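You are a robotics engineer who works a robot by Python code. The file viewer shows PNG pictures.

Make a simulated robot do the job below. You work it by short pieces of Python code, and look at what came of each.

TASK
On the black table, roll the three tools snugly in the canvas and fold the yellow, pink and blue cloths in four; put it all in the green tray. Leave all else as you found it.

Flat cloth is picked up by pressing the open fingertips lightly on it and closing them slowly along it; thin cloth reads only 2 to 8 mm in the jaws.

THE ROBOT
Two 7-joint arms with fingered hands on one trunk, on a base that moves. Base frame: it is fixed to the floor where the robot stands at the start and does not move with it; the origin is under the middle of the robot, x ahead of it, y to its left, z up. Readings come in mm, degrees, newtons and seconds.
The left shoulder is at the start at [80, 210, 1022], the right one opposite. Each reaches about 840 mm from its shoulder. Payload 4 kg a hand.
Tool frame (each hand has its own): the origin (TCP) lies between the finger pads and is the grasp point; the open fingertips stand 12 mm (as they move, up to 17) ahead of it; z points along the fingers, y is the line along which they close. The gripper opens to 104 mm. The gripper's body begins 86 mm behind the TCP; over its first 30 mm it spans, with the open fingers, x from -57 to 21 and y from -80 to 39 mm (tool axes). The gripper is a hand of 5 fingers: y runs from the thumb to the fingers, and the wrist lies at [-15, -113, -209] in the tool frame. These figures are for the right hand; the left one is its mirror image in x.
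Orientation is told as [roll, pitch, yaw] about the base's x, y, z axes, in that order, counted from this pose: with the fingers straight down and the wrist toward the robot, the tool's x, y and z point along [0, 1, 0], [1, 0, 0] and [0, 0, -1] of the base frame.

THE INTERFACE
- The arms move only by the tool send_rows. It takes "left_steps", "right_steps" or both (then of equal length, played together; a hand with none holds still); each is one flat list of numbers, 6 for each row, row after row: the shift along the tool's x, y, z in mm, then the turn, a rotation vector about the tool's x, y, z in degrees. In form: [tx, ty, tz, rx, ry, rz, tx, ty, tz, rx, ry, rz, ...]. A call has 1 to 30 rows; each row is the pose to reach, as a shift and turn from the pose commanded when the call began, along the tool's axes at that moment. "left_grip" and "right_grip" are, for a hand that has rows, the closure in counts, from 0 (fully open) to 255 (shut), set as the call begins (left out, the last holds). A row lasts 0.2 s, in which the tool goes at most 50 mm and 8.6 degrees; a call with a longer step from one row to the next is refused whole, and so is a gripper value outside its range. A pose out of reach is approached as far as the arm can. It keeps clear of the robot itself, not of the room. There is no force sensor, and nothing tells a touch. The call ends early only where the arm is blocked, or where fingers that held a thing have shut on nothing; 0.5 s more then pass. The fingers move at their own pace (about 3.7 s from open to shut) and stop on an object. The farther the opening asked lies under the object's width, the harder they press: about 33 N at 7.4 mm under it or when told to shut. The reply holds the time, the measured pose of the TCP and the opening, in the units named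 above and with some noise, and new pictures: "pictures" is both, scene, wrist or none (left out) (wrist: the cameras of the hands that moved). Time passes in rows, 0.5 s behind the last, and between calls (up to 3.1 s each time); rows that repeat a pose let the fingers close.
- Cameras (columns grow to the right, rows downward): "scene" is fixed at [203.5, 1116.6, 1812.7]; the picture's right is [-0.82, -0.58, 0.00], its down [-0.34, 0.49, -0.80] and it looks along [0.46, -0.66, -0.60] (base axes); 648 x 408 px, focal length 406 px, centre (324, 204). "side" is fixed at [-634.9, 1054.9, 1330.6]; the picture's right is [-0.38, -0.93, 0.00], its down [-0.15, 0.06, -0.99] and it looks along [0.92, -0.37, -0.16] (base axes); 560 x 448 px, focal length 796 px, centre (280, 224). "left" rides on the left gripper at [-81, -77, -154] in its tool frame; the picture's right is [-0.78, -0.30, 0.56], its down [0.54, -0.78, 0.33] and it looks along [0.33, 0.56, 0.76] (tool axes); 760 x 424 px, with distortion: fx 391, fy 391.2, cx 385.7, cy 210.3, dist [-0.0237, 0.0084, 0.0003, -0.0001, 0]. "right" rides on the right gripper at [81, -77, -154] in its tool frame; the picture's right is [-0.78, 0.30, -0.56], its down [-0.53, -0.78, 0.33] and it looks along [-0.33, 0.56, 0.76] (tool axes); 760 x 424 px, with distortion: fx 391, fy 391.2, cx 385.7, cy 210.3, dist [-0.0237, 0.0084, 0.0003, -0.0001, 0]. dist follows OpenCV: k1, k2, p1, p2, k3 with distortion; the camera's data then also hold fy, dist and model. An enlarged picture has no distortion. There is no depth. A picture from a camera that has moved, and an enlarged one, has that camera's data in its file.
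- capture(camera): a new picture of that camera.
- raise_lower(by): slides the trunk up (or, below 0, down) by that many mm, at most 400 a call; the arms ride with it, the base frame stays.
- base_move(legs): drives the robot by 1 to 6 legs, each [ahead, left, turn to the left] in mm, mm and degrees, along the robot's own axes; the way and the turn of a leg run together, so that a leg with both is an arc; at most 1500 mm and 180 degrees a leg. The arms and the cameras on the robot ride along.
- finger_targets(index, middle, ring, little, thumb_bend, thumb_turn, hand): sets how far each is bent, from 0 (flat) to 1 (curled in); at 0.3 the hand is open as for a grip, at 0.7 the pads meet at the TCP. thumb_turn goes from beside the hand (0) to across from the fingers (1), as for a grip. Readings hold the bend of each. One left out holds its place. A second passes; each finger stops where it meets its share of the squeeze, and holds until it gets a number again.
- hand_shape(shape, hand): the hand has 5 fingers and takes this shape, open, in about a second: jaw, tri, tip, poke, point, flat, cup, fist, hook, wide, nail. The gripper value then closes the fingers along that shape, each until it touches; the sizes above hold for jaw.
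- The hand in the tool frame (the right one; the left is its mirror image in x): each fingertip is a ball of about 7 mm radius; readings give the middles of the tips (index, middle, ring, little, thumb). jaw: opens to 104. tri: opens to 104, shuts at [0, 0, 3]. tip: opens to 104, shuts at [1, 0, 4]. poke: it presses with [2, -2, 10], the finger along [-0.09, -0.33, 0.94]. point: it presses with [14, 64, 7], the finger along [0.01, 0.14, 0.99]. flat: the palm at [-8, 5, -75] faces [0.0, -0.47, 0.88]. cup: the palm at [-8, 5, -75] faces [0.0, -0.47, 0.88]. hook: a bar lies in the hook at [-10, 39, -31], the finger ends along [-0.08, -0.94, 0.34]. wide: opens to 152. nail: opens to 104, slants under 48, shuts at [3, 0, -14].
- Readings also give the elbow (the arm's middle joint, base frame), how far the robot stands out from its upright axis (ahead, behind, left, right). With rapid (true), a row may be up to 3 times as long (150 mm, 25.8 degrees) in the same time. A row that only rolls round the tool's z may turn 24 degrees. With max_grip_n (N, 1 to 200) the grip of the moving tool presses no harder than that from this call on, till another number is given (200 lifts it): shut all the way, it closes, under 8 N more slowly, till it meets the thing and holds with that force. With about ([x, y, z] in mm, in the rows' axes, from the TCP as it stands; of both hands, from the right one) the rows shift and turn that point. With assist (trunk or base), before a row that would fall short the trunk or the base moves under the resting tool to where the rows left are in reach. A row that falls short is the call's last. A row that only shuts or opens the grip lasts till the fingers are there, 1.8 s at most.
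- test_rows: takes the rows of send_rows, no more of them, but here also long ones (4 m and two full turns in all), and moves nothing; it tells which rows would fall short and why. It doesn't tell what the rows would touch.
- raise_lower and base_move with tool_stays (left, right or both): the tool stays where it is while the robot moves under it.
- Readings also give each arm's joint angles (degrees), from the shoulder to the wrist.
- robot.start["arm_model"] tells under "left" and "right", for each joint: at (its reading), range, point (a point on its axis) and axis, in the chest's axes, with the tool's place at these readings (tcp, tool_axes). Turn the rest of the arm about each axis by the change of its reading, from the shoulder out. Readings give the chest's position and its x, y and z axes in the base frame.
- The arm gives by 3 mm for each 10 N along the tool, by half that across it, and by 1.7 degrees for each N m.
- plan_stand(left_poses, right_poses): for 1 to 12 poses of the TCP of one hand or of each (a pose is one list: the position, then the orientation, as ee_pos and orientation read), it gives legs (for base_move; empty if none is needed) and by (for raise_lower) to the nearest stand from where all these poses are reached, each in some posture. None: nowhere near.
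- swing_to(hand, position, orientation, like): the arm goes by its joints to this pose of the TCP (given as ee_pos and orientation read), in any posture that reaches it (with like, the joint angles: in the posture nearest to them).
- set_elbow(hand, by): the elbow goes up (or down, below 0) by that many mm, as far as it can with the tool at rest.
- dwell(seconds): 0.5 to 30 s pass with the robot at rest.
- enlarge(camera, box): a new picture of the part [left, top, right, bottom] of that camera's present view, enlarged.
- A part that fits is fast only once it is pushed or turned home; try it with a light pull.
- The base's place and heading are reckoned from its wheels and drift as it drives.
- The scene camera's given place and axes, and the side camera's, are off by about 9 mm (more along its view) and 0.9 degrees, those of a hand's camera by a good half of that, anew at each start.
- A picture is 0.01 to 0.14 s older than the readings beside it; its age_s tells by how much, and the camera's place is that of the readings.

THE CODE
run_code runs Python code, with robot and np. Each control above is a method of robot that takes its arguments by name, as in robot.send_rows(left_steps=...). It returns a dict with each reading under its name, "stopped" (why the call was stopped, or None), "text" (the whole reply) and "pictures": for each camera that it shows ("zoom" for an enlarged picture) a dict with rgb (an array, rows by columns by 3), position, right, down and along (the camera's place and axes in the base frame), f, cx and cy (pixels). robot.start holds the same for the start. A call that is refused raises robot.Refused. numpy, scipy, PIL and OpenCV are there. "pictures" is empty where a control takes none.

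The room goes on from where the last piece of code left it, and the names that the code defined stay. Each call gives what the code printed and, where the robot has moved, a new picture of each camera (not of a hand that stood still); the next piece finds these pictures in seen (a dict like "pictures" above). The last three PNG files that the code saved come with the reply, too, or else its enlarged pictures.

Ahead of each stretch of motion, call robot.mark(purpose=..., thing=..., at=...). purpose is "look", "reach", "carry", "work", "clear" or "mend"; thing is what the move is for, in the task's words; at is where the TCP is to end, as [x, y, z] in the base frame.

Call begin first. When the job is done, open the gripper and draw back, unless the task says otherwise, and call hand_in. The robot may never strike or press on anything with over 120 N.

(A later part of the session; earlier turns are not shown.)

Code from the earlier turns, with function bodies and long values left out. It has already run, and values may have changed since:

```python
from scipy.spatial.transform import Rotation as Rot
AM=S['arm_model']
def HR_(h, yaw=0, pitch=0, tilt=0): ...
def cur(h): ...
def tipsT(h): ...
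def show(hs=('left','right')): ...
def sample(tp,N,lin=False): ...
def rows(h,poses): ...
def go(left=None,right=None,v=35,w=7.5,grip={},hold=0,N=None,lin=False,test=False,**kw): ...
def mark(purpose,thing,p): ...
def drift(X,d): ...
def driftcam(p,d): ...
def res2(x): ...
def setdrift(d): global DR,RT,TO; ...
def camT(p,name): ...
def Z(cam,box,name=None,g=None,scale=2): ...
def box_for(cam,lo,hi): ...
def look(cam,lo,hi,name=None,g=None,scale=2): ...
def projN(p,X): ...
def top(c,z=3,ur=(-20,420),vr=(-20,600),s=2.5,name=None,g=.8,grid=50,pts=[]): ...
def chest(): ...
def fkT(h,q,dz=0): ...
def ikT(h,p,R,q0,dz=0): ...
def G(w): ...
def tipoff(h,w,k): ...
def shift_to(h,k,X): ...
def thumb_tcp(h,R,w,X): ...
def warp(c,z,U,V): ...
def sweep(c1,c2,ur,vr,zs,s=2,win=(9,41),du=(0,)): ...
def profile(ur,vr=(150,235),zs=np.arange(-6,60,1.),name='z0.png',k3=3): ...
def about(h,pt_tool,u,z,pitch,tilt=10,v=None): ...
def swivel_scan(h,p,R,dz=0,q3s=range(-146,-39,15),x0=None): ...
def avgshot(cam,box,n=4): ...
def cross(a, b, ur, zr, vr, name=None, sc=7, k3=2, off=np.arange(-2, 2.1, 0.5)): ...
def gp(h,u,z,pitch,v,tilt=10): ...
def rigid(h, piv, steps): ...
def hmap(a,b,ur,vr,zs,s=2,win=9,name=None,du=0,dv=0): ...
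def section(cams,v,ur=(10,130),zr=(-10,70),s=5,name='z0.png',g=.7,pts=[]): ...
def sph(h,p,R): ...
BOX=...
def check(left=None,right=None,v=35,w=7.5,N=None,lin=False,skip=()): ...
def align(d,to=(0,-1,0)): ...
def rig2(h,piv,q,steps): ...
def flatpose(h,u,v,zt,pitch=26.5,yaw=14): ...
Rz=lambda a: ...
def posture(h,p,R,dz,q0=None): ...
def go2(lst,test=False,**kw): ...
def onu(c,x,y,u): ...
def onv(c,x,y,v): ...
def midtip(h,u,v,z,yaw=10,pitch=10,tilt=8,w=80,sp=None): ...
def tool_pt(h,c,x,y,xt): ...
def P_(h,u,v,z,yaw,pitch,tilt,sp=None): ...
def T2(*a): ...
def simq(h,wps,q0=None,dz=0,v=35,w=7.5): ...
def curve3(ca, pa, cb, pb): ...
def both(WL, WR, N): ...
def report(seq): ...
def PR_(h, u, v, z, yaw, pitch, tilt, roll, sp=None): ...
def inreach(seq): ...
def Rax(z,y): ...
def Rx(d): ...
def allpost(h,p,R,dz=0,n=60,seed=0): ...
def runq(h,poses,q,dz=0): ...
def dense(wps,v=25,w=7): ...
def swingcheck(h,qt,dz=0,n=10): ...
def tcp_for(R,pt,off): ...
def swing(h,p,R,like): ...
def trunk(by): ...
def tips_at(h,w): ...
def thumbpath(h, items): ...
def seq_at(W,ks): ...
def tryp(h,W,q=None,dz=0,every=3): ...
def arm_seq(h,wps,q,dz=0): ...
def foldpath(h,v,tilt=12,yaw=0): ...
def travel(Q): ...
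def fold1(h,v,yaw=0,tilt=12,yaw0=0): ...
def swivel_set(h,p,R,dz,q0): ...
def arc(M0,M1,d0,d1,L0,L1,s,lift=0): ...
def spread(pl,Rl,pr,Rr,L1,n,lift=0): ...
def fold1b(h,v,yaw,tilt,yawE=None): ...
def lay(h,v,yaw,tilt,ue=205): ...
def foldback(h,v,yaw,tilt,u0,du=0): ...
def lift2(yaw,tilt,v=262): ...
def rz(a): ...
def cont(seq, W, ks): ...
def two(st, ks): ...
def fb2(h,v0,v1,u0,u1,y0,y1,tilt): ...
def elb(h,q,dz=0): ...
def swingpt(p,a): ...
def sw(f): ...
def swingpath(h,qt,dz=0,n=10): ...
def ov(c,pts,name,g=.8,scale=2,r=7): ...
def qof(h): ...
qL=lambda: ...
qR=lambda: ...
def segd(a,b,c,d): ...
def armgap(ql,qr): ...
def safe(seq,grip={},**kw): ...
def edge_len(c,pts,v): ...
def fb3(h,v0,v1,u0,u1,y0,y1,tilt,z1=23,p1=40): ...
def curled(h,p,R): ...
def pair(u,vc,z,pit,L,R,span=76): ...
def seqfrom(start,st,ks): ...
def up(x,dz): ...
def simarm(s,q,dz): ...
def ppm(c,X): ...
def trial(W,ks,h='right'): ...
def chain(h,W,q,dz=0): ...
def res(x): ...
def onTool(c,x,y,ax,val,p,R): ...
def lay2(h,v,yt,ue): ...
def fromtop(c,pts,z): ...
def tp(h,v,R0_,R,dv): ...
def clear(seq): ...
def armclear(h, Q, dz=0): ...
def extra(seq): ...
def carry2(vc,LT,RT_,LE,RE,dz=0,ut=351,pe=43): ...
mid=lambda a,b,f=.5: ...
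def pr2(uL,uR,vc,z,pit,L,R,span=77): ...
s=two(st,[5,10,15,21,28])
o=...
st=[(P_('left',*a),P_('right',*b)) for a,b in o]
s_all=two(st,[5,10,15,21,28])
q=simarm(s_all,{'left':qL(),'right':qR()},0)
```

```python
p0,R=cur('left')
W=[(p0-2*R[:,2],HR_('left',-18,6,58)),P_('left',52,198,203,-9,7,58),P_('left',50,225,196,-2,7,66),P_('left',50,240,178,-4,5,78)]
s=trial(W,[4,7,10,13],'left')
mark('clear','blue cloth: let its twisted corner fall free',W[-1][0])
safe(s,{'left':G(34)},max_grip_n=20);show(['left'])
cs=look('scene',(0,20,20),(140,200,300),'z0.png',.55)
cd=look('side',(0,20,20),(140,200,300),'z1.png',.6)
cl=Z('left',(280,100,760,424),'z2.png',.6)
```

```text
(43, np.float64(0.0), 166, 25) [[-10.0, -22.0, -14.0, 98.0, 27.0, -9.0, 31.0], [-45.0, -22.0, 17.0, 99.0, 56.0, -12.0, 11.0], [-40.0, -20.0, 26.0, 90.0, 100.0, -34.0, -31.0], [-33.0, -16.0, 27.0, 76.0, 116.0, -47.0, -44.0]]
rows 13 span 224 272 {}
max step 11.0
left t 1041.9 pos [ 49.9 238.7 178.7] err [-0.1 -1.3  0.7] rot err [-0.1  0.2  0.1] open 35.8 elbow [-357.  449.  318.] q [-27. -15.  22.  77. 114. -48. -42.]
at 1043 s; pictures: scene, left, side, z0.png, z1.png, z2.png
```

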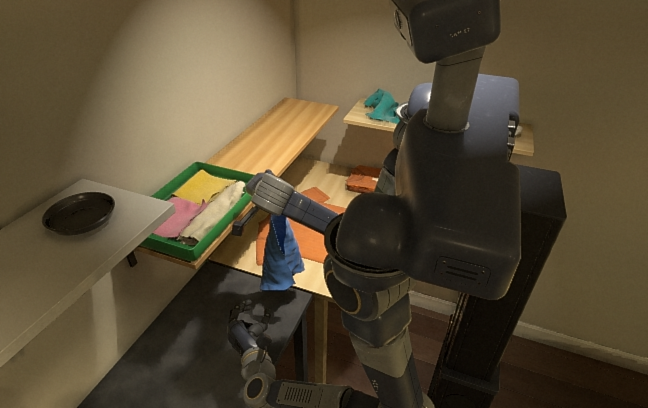

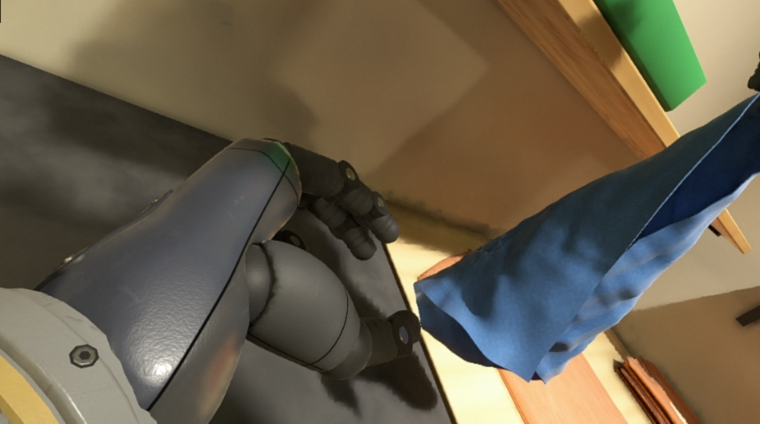

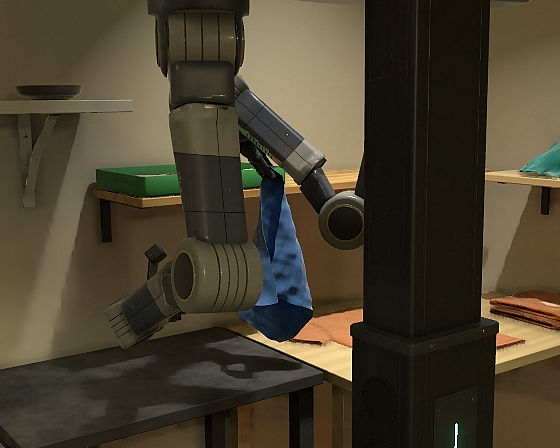

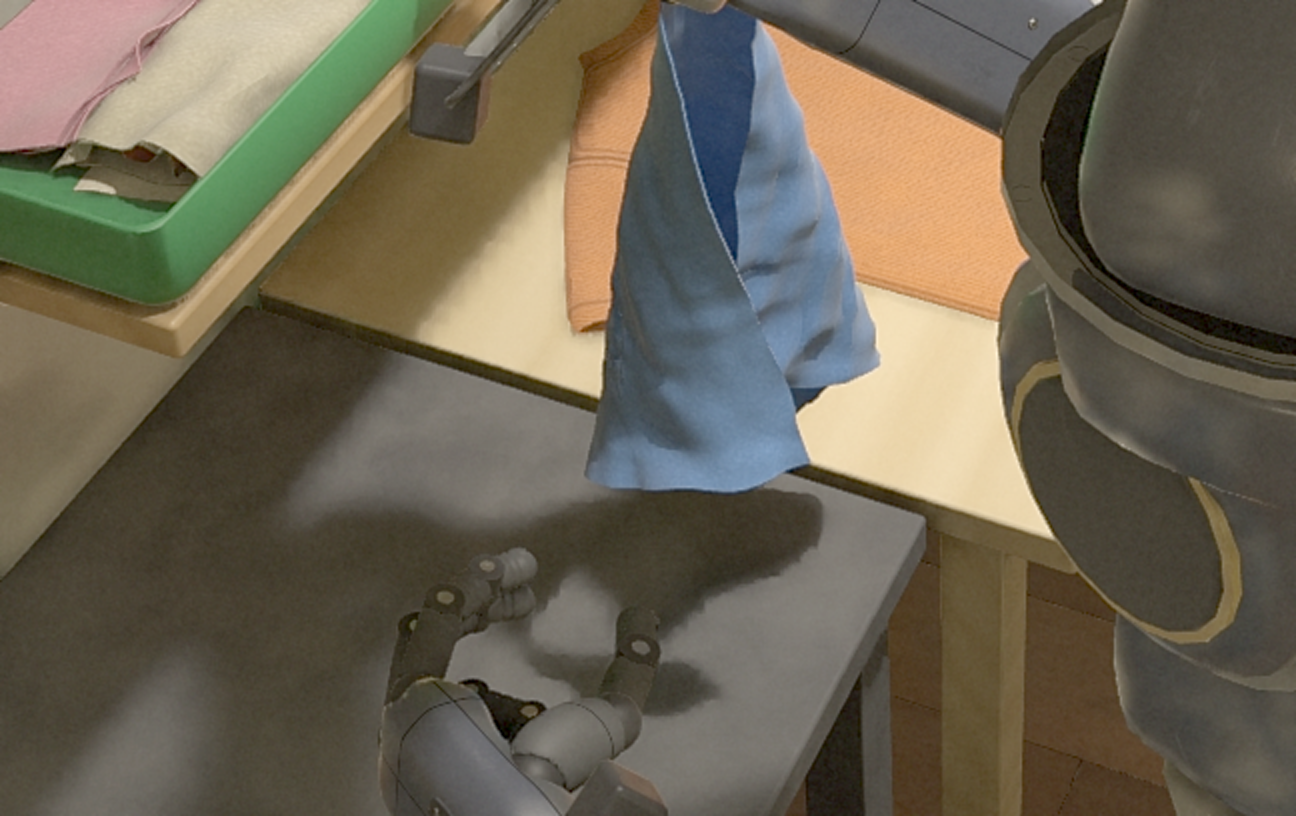

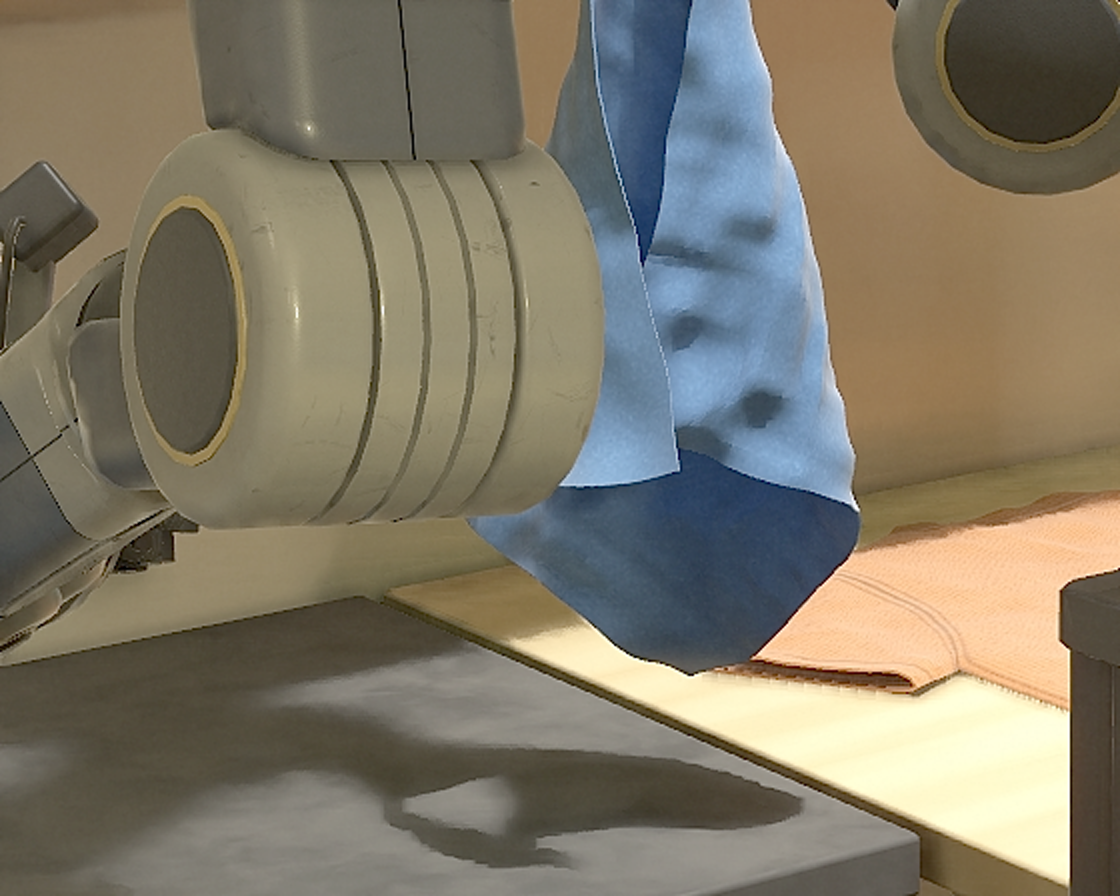

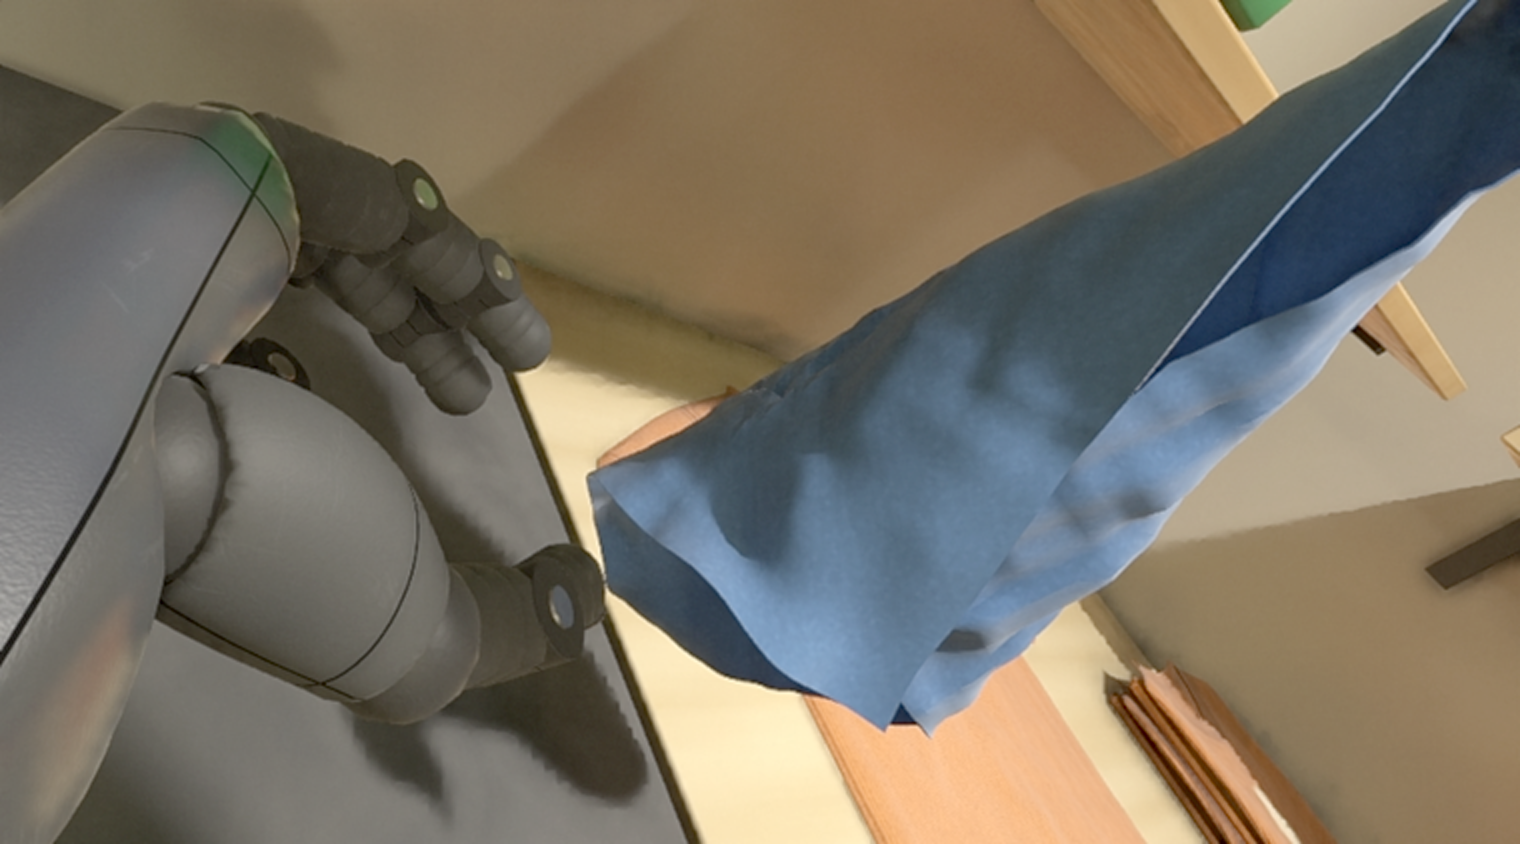

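```python
import linecache
show(['left','right'])
```

```text
left t 1041.9 pos [ 49.9 238.7 178.7] err [-0.1 -1.3  0.7] rot err [-0.1  0.2  0.1] open 35.8 elbow [-357.  449.  318.] q [-27. -15.  22.  77. 114. -48. -42.]
right t 1041.9 pos [ 79.9  69.5 388.2] err [-0.1 -0.5  0.2] rot err [0.2 0.1 0.1] open 0.0 elbow [-173.   84.  330.] q [ -44.   29.    2.  103.  -71. -115.   16.]
at 1043 s; pictures: none, as the robot has not moved
```

```python
cs=look('scene',(-20,-20,120),(160,300,420),'z0.png',.55)
cd=look('side',(-20,-20,120),(160,300,420),'z1.png',.55)
cl=Z('left',[0,0,760,424],'z2.png',.55)
print(cs['rgb'].shape,cd['rgb'].shape,cl['rgb'].shape)
for c in (cs,cd,cl): print(c['position'].round(),c['along'].round(2))
```

```text
(408, 648, 3) (448, 560, 3) (422, 760, 3)
[-340.  802. 1011.] [ 0.3 -0.8 -0.6]
[-1166.   932.   528.] [ 0.8 -0.6 -0.2]
[-50. 371. 286.] [ 0.6 -0.6 -0.4]
at 1043 s; pictures: z0.png, z1.png, z2.png
```

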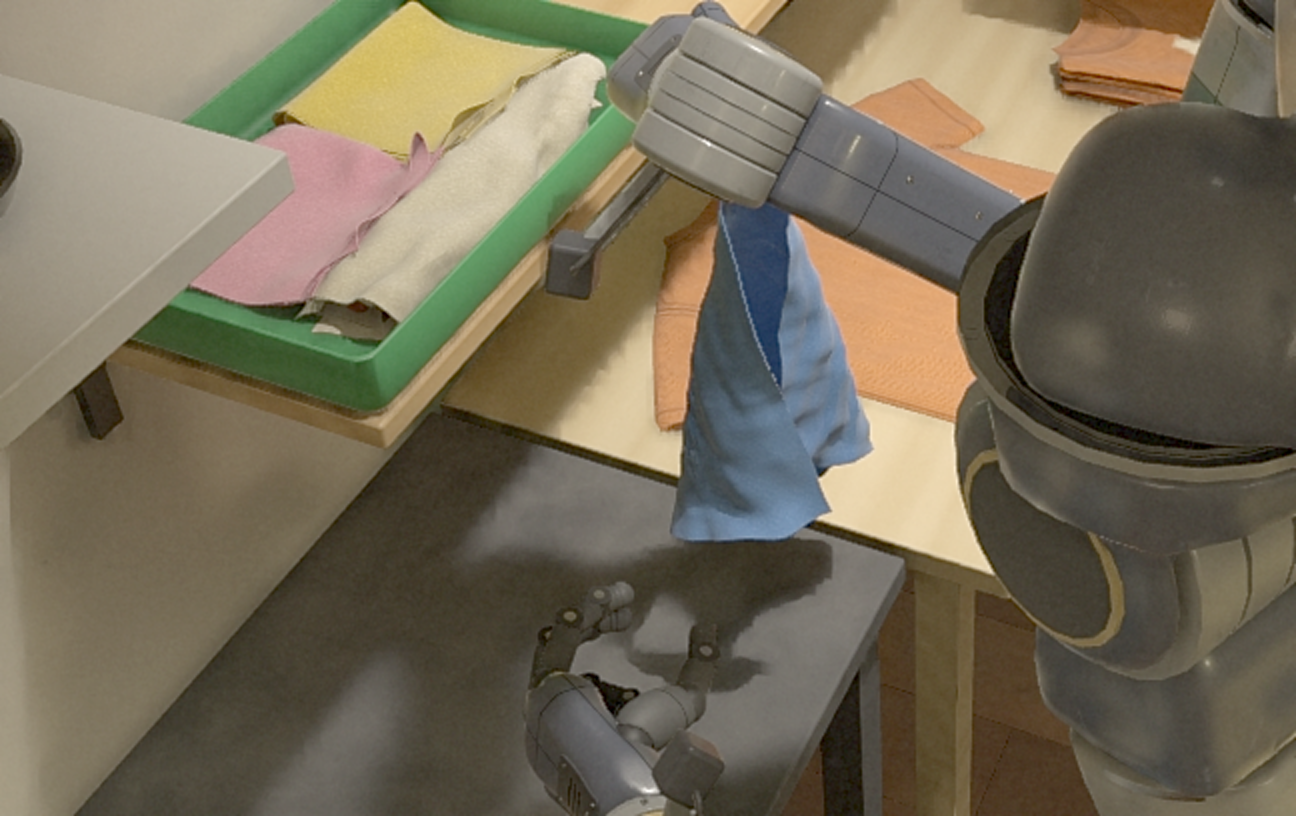

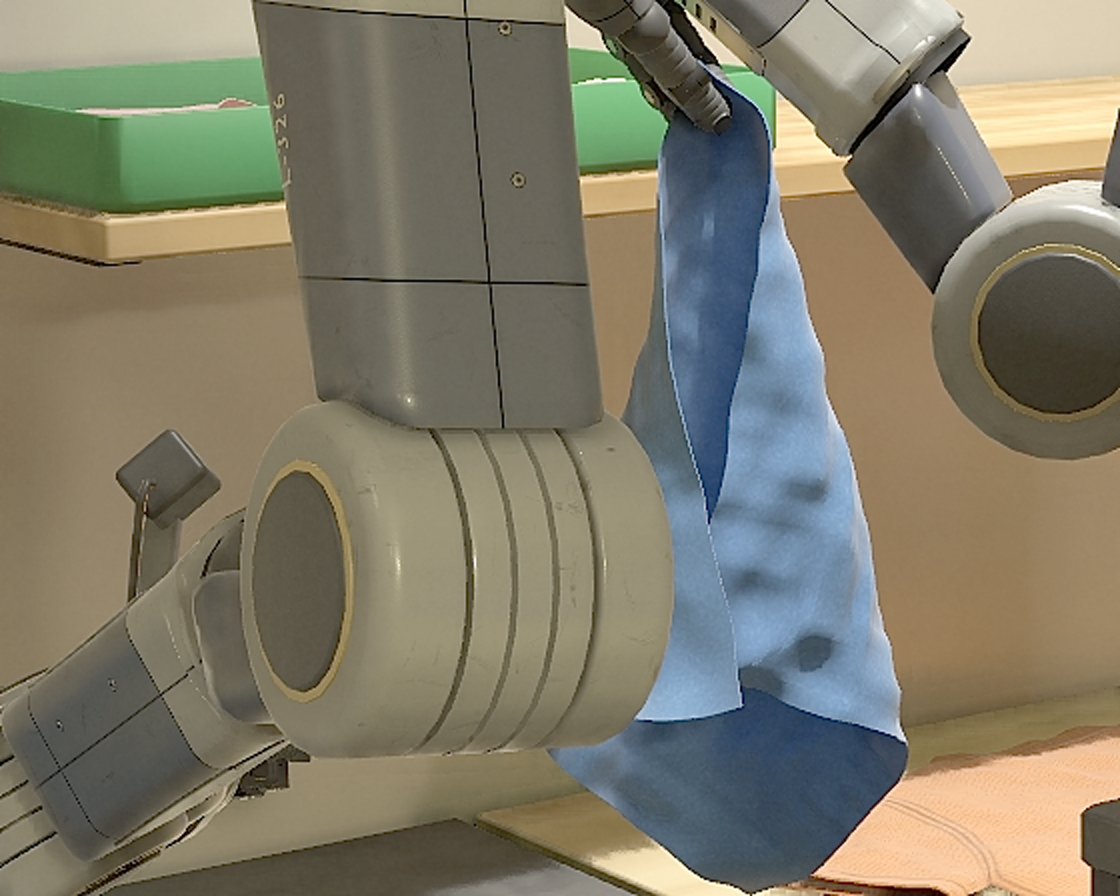

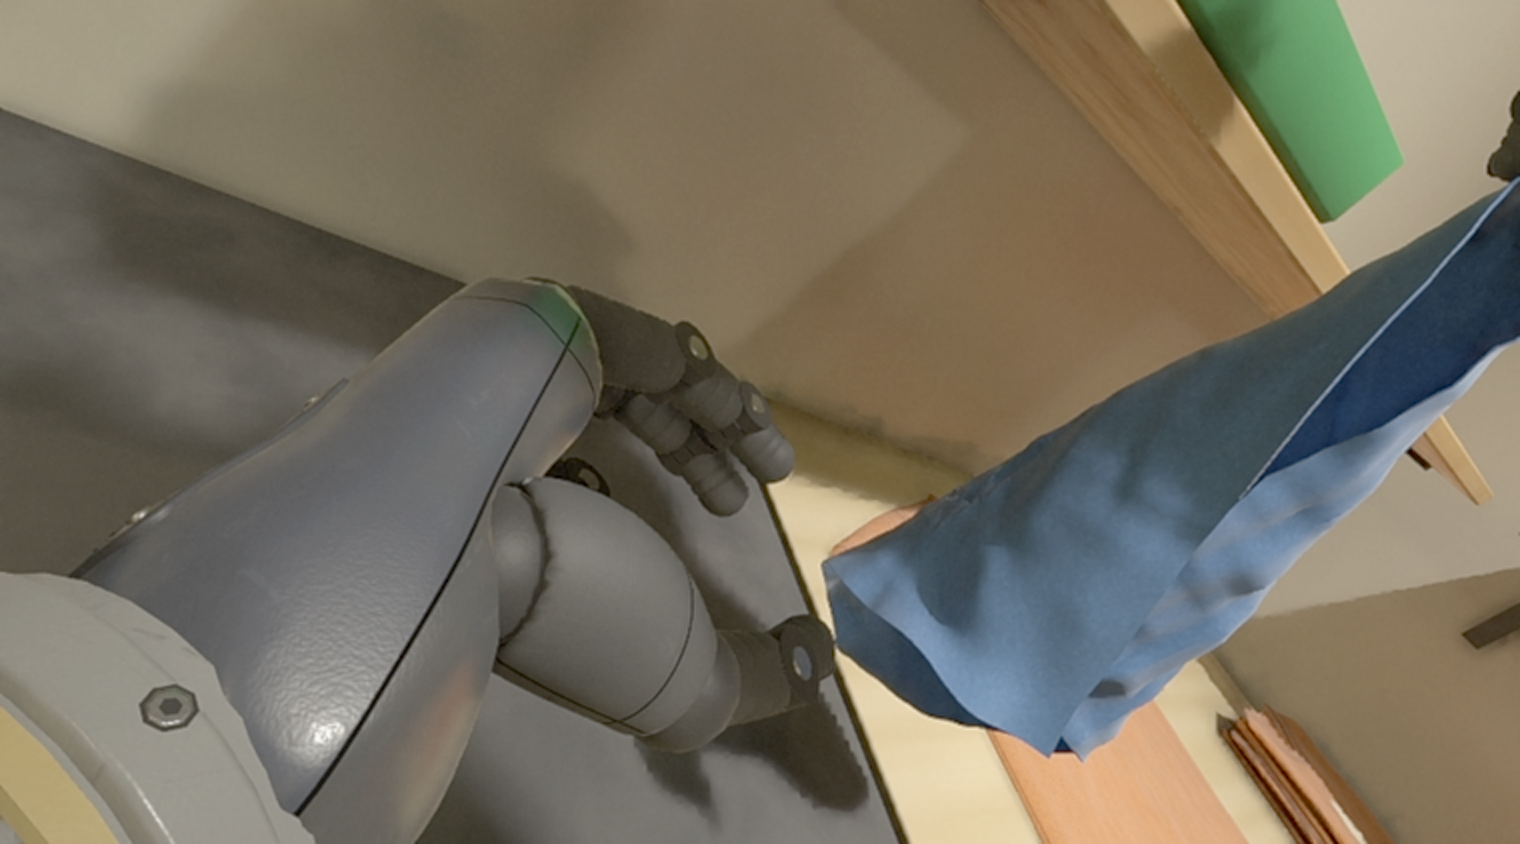

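```python
print('A',T2((cs,829,511),(cd,742,707),(cl,1049,756)))
print('A s+l',T2((cs,829,511),(cl,1049,756)))
hem_s=[(721,210),(738,280),(760,340),(781,388),(800,440),(816,475),(829,511)]
hem_l=[(1515,182),(1440,265),(1340,375),(1245,495),(1180,575),(1125,650),(1075,715),(1049,756)]
hem_d=[(668,125),(660,200),(665,330),(685,450),(708,525),(725,620),(742,707)]
print(curve3(cs,hem_s,cd,hem_d))
bot_s=[(829,511),(810,523),(787,539),(740,540),(690,541),(672,533)]
bot_l=[(1049,756),(1020,740),(985,727),(950,690),(920,648),(870,605),(825,567)]
print(curve3(cs,bot_s,cl,bot_l))
print('right fold', T2((cs,872,447),(cd,906,742),(cl,1083,757)))
print('tag',T2((cd,815,652),(cl,1110,688)))
```

```text
A (array([  6.6, 102.9, 153.8]), [0.7, 0.5, 0.6])
A s+l (array([  6.3, 104.5, 154.8]), [0.4, 0.4])
[[72.3, 92.6, 365.3, 0.1], [58.7, 103.2, 325.8, 0.1], [42.6, 111.2, 291.5, 0.0], [29.3, 113.9, 260.2, 0.0], [24.8, 102.0, 207.6, 0.0], [13.8, 104.2, 183.5, 0.1], [6.1, 103.2, 153.8, 0.5]]
[[6.3, 104.5, 154.8, 0.4], [12.6, 117.9, 154.6, 0.0], [21.1, 133.0, 152.3, 0.0], [48.9, 142.2, 149.2, 0.0], [85.4, 141.2, 131.6, 0.1], [106.7, 128.2, 116.3, 0.1]]
right fold (array([ 17.1,  13.4, 123. ]), [2.2, 1.2, 2.3])
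tag (array([ 27.7,  50.4, 165.4]), [0.9, 0.9])
at 1043 s; pictures: none, as the robot has not moved
```

```python
print(AM['right']['range']);print(AM['left']['range']);print(BOX)
print('shoulders',fkT('right',qR())[2][1].round(),fkT('left',qL())[2][1].round(),chest()[0].round())
def path(h,a,b,n=8):
    Tt=np.array([0,n],float);return sample((Tt,np.array([a[0],b[0]]),Rot.from_matrix([a[1],b[1]])),n)
import time;t0=time.time()
for tilt in (-34,-10,15,40):
  for yaw in (-60,-80,-100,-120):
    row=[]
    for (u,v,z,pit) in [(80,70,380,0),(110,150,380,0),(80,70,380,-20),(110,150,380,-20)]:
        m=runq('right',path('right',cur('right'),P_('right',u,v,z,yaw,pit,tilt)),qR())
        row.append((m[0],m[1],m[2],elb('right',m[4][-1]).astype(int).tolist()))
    print(tilt,yaw,row)
print(time.time()-t0)
```

```text
[[-107.0, 107.0], [-66.0, 124.0], [-147.0, 147.0], [2.0, 147.0], [-164.0, 164.0], [-115.0, 115.0], [-172.0, 172.0]]
[[-107.0, 107.0], [-66.0, 124.0], [-147.0, 147.0], [2.0, 147.0], [-164.0, 164.0], [-115.0, 115.0], [-172.0, 172.0]]
{'shelf': ((159, -665, 330), (400, 295, 349)), 'tray': ((159, -29, 349), (380, 292, 388)), 'wall': ((400, -900, -800), (500, 900, 1500)), 'upper': ((163, 308, 510), (400, 900, 528)), 'table': ((0, -600, -26), (400, 590, -1)), 'cab': ((0, 590, -800), (400, 1000, 60)), 'shelf2': ((-500, -770, 330), (102, -558, 349))}
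shoulders [-263.   -8.  603.] [-266.  412.  603.] [-343.  203.  603.]
-34 -60 [(2, np.float64(0.0), 288, [-157, 215, 431]), (2, np.float64(0.0), 290, [-143, 245, 492]), (2, np.float64(0.0), 289, [-123, 229, 480]), (2, np.float64(0.0), 291, [-116, 244, 527])]
-34 -80 [(2, np.float64(0.0), 287, [-128, 242, 502]), (2, np.float64(0.0), 289, [-105, 248, 586]), (2, np.float64(0.0), 289, [-101, 235, 530]), (2, np.float64(0.0), 290, [-94, 240, 580])]
-34 -100 [(2, np.float64(0.0), 287, [-88, 237, 585]), (2, np.float64(3.2), 289, [-45, 186, 675]), (2, np.float64(0.0), 289, [-79, 229, 577]), (2, np.float64(0.0), 290, [-74, 226, 620])]
-34 -120 [(2, np.float64(0.0), 287, [-47, 195, 656]), (2, np.float64(11.9), 289, [-29, 160, 691]), (2, np.float64(0.0), 288, [-61, 215, 614]), (2, np.float64(0.0), 290, [-63, 213, 643])]
-10 -60 [(2, np.float64(0.0), 286, [-178, 180, 384]), (2, np.float64(0.0), 289, [-170, 210, 417]), (2, np.float64(0.0), 289, [-142, 217, 444]), (2, np.float64(0.0), 290, [-146, 233, 465])]
-10 -80 [(2, np.float64(0.0), 285, [-169, 217, 426]), (2, np.float64(0.0), 288, [-164, 244, 470]), (2, np.float64(0.0), 288, [-138, 231, 469]), (2, np.float64(0.0), 289, [-144, 246, 494])]
-10 -100 [(2, np.float64(0.0), 285, [-152, 244, 481]), (2, np.float64(0.0), 287, [-145, 261, 536]), (2, np.float64(0.0), 287, [-131, 242, 499]), (2, np.float64(0.0), 289, [-140, 256, 525])]
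-10 -120 [(2, np.float64(0.0), 285, [-126, 254, 544]), (2, np.float64(0.0), 287, [-114, 254, 602]), (2, np.float64(0.0), 286, [-124, 249, 529]), (2, np.float64(0.0), 288, [-134, 260, 554])]
15 -60 [(2, np.float64(0.0), 268, [-203, 104, 330]), (2, np.float64(0.0), 279, [-191, 142, 352]), (2, np.float64(0.0), 288, [-173, 182, 387]), (2, np.float64(0.0), 290, [-178, 191, 393])]
15 -80 [(2, np.float64(0.0), 263, [-206, 151, 354]), (2, np.float64(0.0), 275, [-194, 184, 381]), (2, np.float64(0.0), 285, [-183, 192, 392]), (2, np.float64(0.0), 282, [-188, 208, 406])]
15 -100 [(2, np.float64(0.0), 266, [-203, 198, 391]), (2, np.float64(0.0), 274, [-195, 229, 430]), (2, np.float64(0.0), 280, [-189, 209, 408]), (2, np.float64(0.0), 277, [-193, 227, 428])]
15 -120 [(2, np.float64(0.0), 274, [-190, 237, 444]), (2, np.float64(0.0), 278, [-181, 261, 495]), (2, np.float64(0.0), 280, [-189, 230, 434]), (2, np.float64(0.0), 278, [-192, 248, 460])]
40 -60 [(2, np.float64(0.0), 241, [-270, -6, 302]), (2, np.float64(0.0), 246, [-235, 53, 309]), (2, np.float64(0.0), 238, [-241, 62, 311]), (2, np.float64(0.0), 242, [-229, 102, 325])]
40 -80 [(2, np.float64(0.0), 245, [-243, 36, 306]), (2, np.float64(0.0), 254, [-218, 94, 323]), (2, np.float64(0.0), 234, [-243, 72, 313]), (2, np.float64(0.0), 240, [-230, 119, 332])]
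40 -100 [(2, np.float64(0.0), 236, [-235, 102, 324]), (2, np.float64(0.0), 255, [-215, 152, 352]), (2, np.float64(0.0), 232, [-239, 109, 327]), (2, np.float64(0.0), 243, [-226, 153, 351])]
40 -120 [(2, np.float64(0.0), 237, [-233, 176, 366]), (2, np.float64(0.0), 253, [-216, 220, 411]), (2, np.float64(0.0), 233, [-236, 161, 355]), (2, np.float64(0.0), 247, [-222, 197, 386])]
7.587778091430664
at 1043 s; pictures: none, as the robot has not moved
```

```python
def tst(h,W,n=8):
    s=seq_at({h:W},[n*(i+1) for i in range(len(W))])
    t=robot.test_rows(**{h+'_steps':rows(h,s[h])})['text']
    m=runq(h,s[h],qR() if h=='right' else qL())
    return t.split('\nleft fingertips')[0].split('\nright fingertips')[0][:260],m[4][-1].round().tolist(),elb(h,m[4][-1]).tolist()
for c in [(110,40,385,-100,5,-25),(110,0,385,-100,5,-25),(110,-40,385,-100,5,-25),(110,0,385,-100,0,-10),(110,0,385,-120,0,-10),(110,-40,385,-120,-10,-10),(110,0,385,-85,5,-30),(110,40,385,-100,0,15)]:
    print(c,tst('right',[P_('right',*c)],14))
```

```text
(110, 40, 385, -100, 5, -25) ('every row is in reach', [-48.0, 79.0, 78.0, 61.0, -120.0, -113.0, 71.0], [-84.0, 226.0, 540.0])
(110, 0, 385, -100, 5, -25) ('every row is in reach', [-44.0, 74.0, 70.0, 65.0, -115.0, -113.0, 63.0], [-74.0, 208.0, 512.0])
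(110, -40, 385, -100, 5, -25) ('every row is in reach', [-39.0, 69.0, 64.0, 67.0, -110.0, -113.0, 57.0], [-61.0, 184.0, 487.0])
(110, 0, 385, -100, 0, -10) ('every row is in reach', [-48.0, 63.0, 56.0, 81.0, -97.0, -113.0, 62.0], [-101.0, 200.0, 458.0])
(110, 0, 385, -120, 0, -10) ('every row is in reach', [-46.0, 75.0, 71.0, 73.0, -109.0, -113.0, 82.0], [-77.0, 214.0, 520.0])
(110, -40, 385, -120, -10, -10) ('every row is in reach', [-39.0, 72.0, 66.0, 81.0, -98.0, -113.0, 71.0], [-56.0, 187.0, 504.0])
(110, 0, 385, -85, 5, -30) ('every row is in reach', [-46.0, 66.0, 59.0, 67.0, -108.0, -113.0, 48.0], [-89.0, 199.0, 470.0])
(110, 40, 385, -100, 0, 15) ('every row is in reach', [-58.0, 47.0, 43.0, 97.0, -82.0, -113.0, 82.0], [-165.0, 178.0, 387.0])
at 1043 s; pictures: scene, side
```

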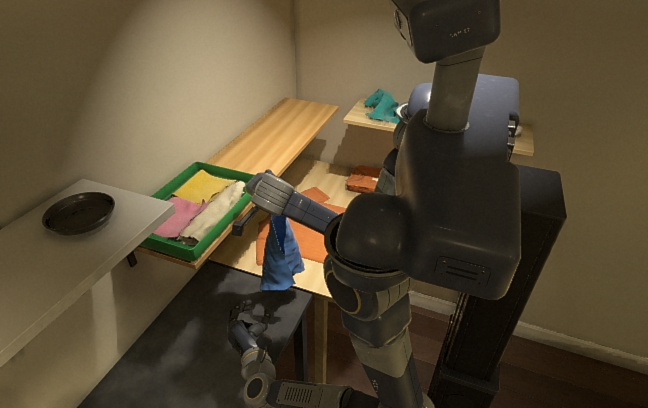

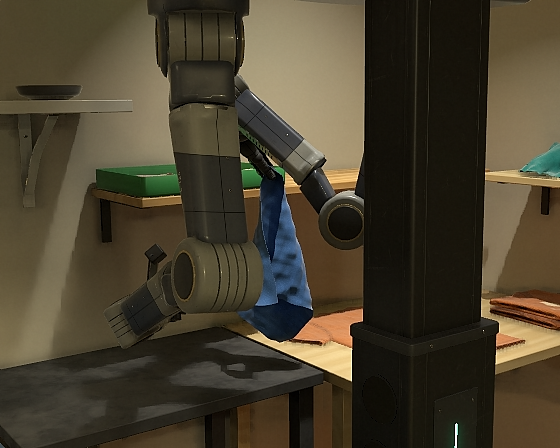

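```python
s=seq_at({'right':[P_('right',88,55,386,-115,6,-26)],'left':[P_('left',62,218,165,-40,6,76)]},[16])
report(s);extra(s);simarm(s,{'left':qL(),'right':qR()},0);print(inreach(s))
print(chain('left',[cur('left'),P_('left',62,218,165,-40,6,76),P_('left',125,115,165,-40,6,76)],qL()))
print(tst('left',[P_('left',62,218,165,-40,6,76),P_('left',125,115,165,-40,6,76)]))
print(tst('left',[P_('left',62,218,165,-40,6,76),P_('left',125,115,165,-55,6,76)]))
```

```text
rows 16 span 272 276 {'rtray': (34, 15, 11)}
{}
   right (2, np.float64(0.0), 287, 12) [ -46.   92.  101.   59. -136. -113.   90.] [-70. 223. 615.]
   left (6, np.float64(0.0), 85, 5) [  31.  -30.  -33.   78.  157.  -29. -100.] [-411.  338.  350.]
True
   (9, np.float64(0.0), 81, 13) [ 32. -30. -33.  78. 155. -29. -99.] [-411.  333.  352.]
   (7, np.float64(0.0), 83, 7) [  69.  -32.  -67.   61.  155.  -29. -113.] [-341.  263.  353.]
[  69.4  -32.2  -66.9   61.3  155.2  -29.3 -113.5]
('every row is in reach', [69.0, -32.0, -67.0, 61.0, 157.0, -29.0, -114.0], [-341.0, 265.0, 352.0])
('left hand would fall short: row 15, 16 (row 15: the arm would meet the other arm; short by 15.0 mm and 1.0 degrees; another posture of the arm reaches the last pose; with assist the robot looks for a place from which the rows are in reach)', [80.0, -45.0, -60.0, 53.0, 157.0, -44.0, -129.0], [-320.0, 201.0, 396.0])
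at 1043 s; pictures: scene, side
```

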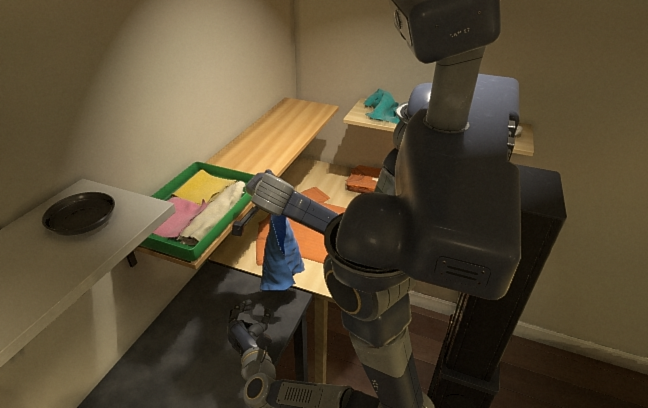

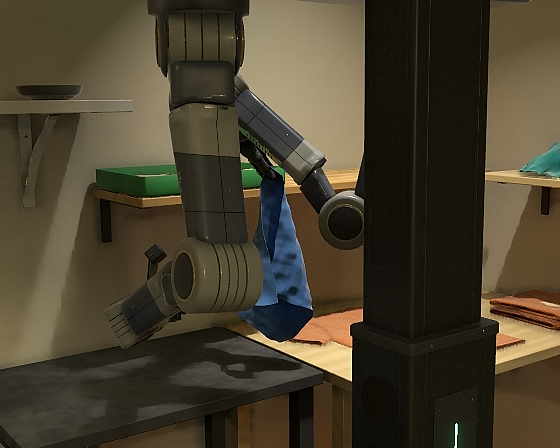

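```python
s=seq_at({'right':[P_('right',88,55,386,-118,6,-26)],'left':[P_('left',72,222,165,-27,6,76)]},[16])
report(s);simarm(s,{'left':qL(),'right':qR()},0)
mark('reach','blue cloth (second corner)',(120,130,160))
safe(s)
show(['left','right'])
cs=look('scene',(0,-20,100),(180,260,420),'z0.png',.55)
cd=look('side',(0,-20,100),(180,260,420),'z1.png',.55)
cl=Z('left',[0,0,760,424],'z2.png',.55)
```

```text
rows 16 span 272 277 {'rtray': (33, 15, 11)}
   right (2, np.float64(0.0), 287, 12) [ -44.   94.  105.   58. -138. -113.   94.] [-64. 217. 628.]
   left (15, np.float64(0.0), 160, 3) [  2. -20. -14.  78. 149. -26. -81.] [-386.  413.  327.]
left t 1047.2 pos [ 72.2 220.9 165.7] err [ 0.2 -1.1  0.7] rot err [-0.   0.2 -0.2] open 35.8 elbow [-389.  407.  327.] q [  5. -20. -15.  79. 145. -26. -79.]
right t 1047.2 pos [ 88.7  54.5 386.1] err [ 0.7 -0.5  0.1] rot err [ 0.1 -0.   0.1] open 0.0 elbow [-68. 222. 607.] q [ -45.   90.   98.   59. -133. -115.   91.]
at 1047 s; pictures: scene, right, left, side, z0.png, z1.png, z2.png
```

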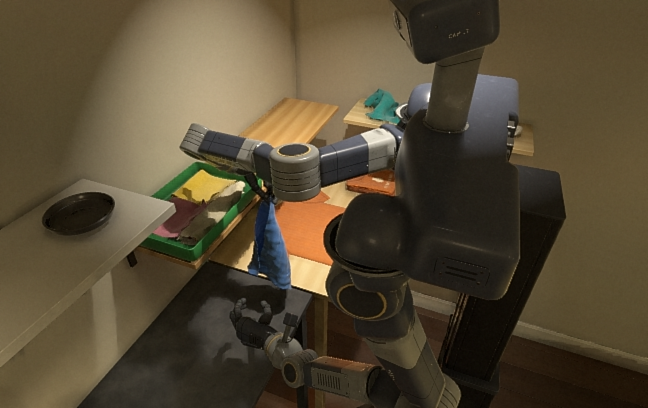

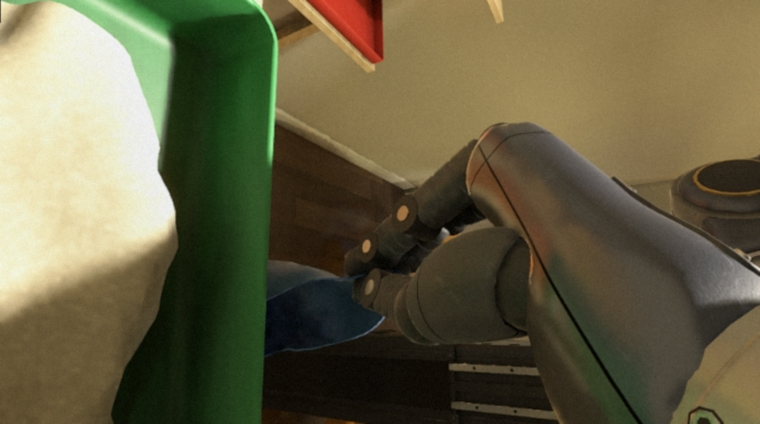

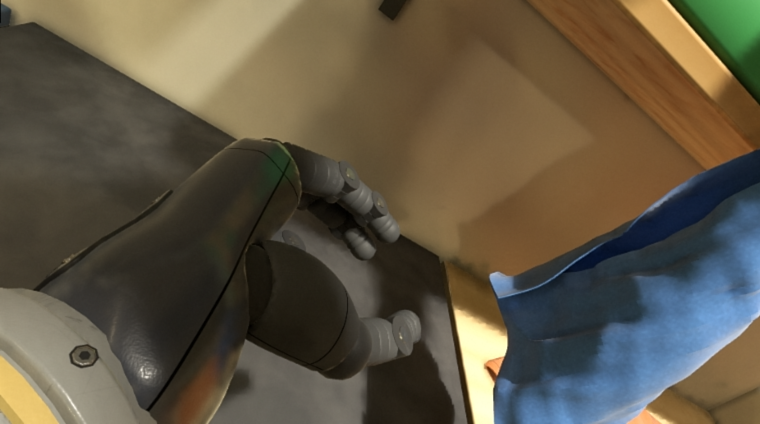

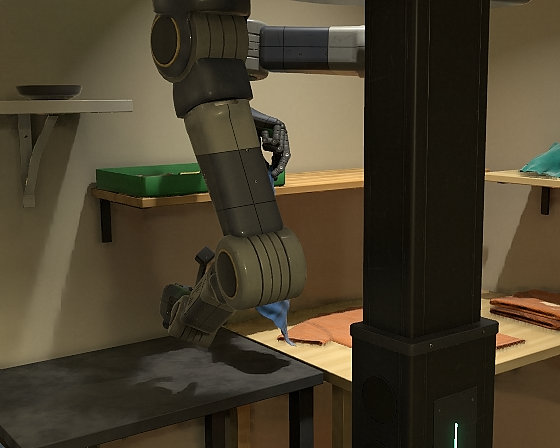

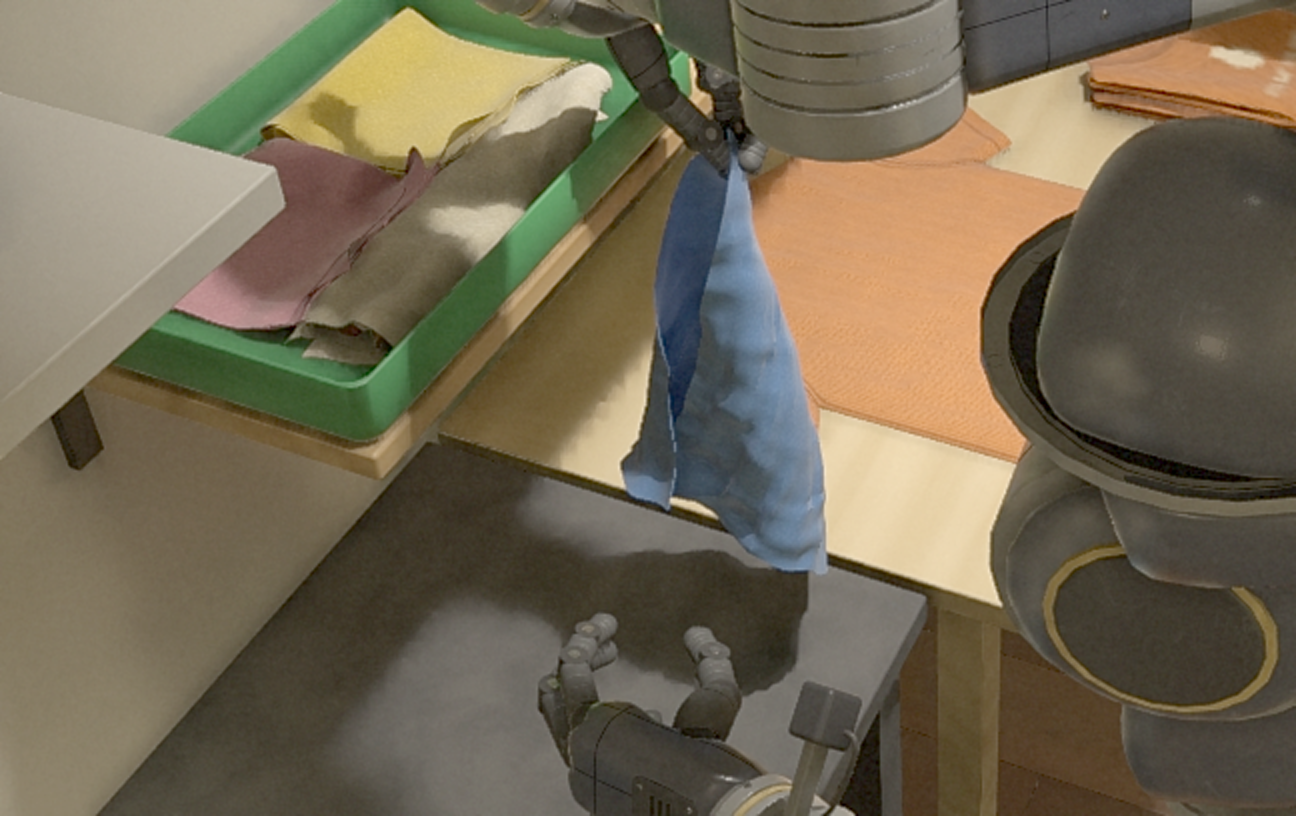

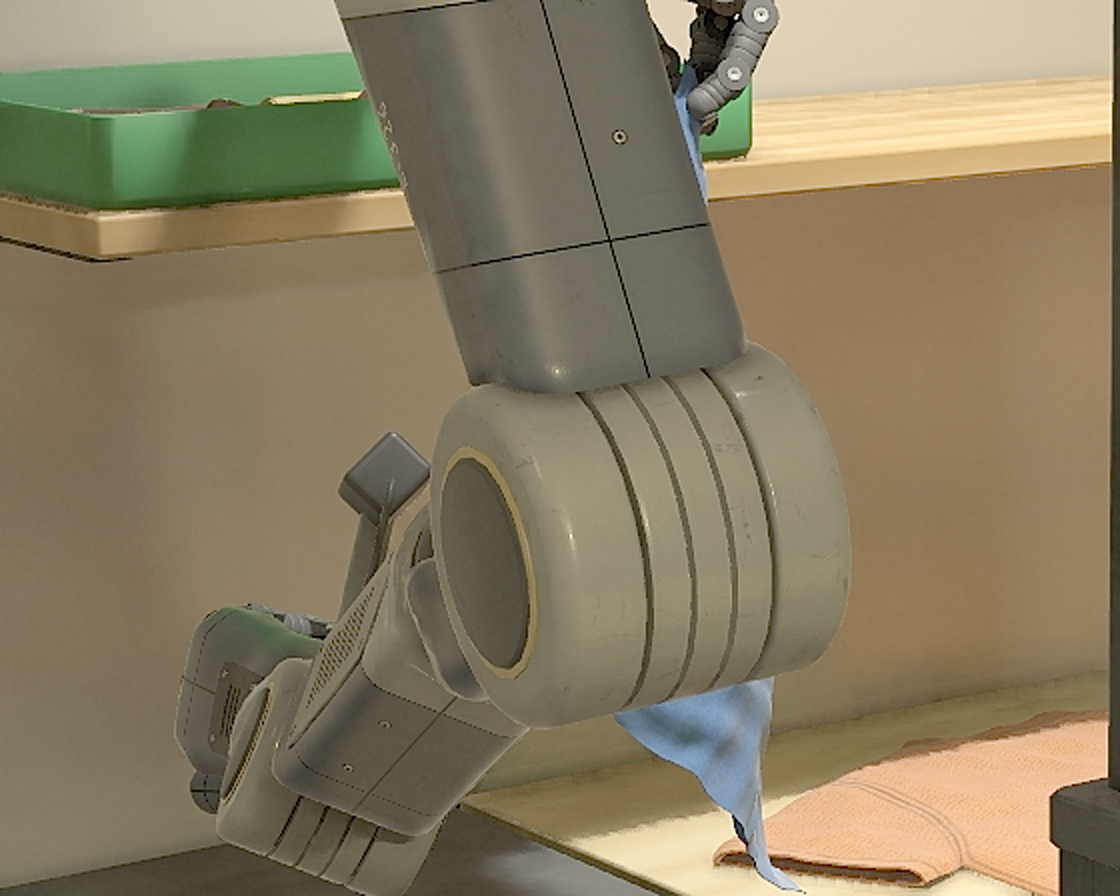

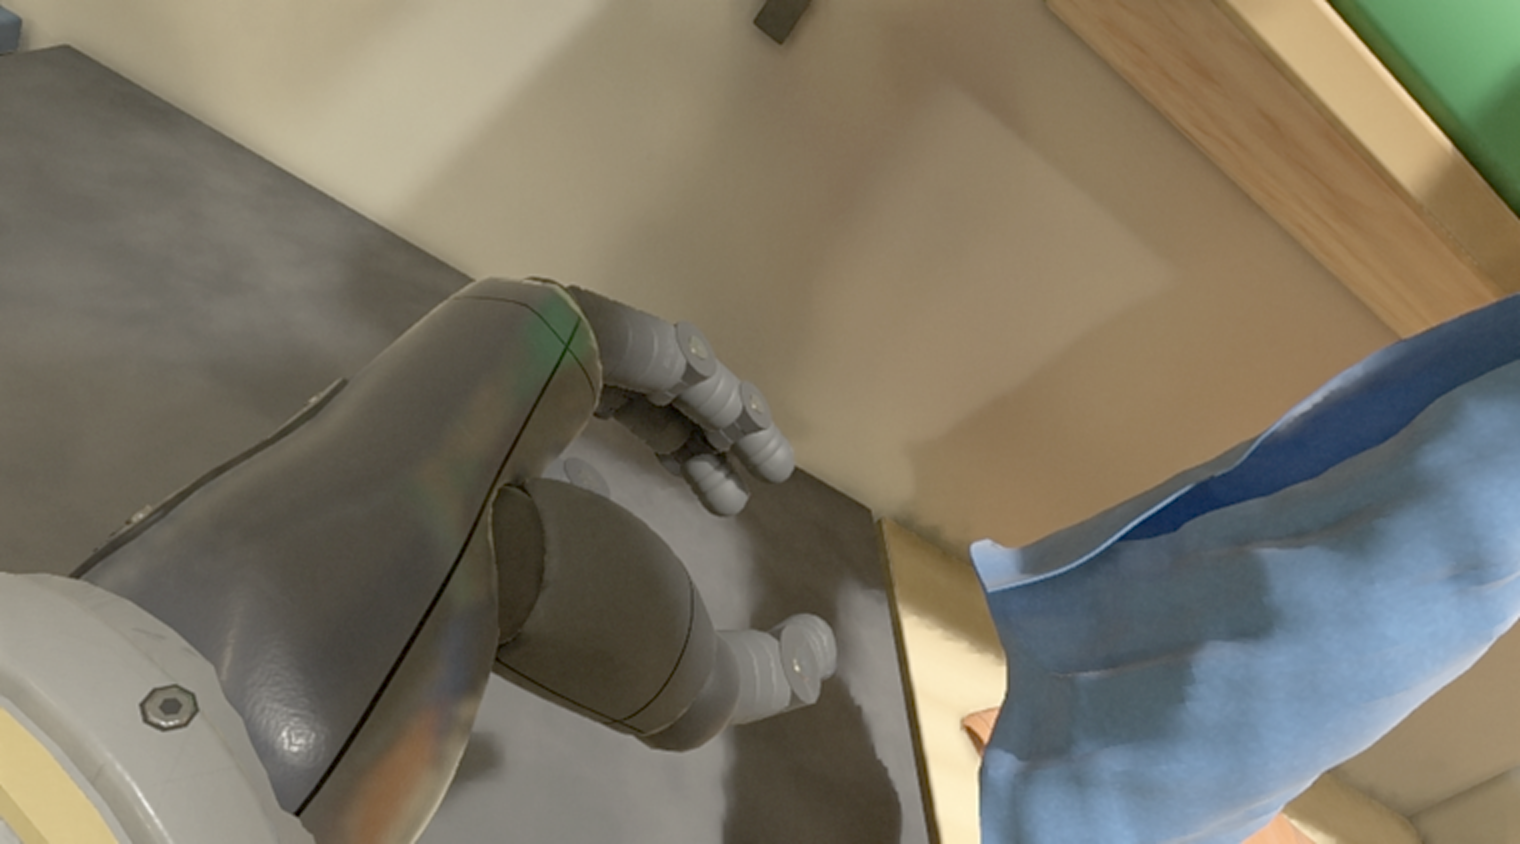

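```python
cs=look('scene',(60,20,110),(170,170,300),'z0.png',.55)
cl=Z('left',[400,170,700,424],'z2.png',.55)
cd=look('side',(0,-20,40),(180,200,300),'z1.png',.55)
```

```text
at 1047 s; pictures: z0.png, z2.png, z1.png
```

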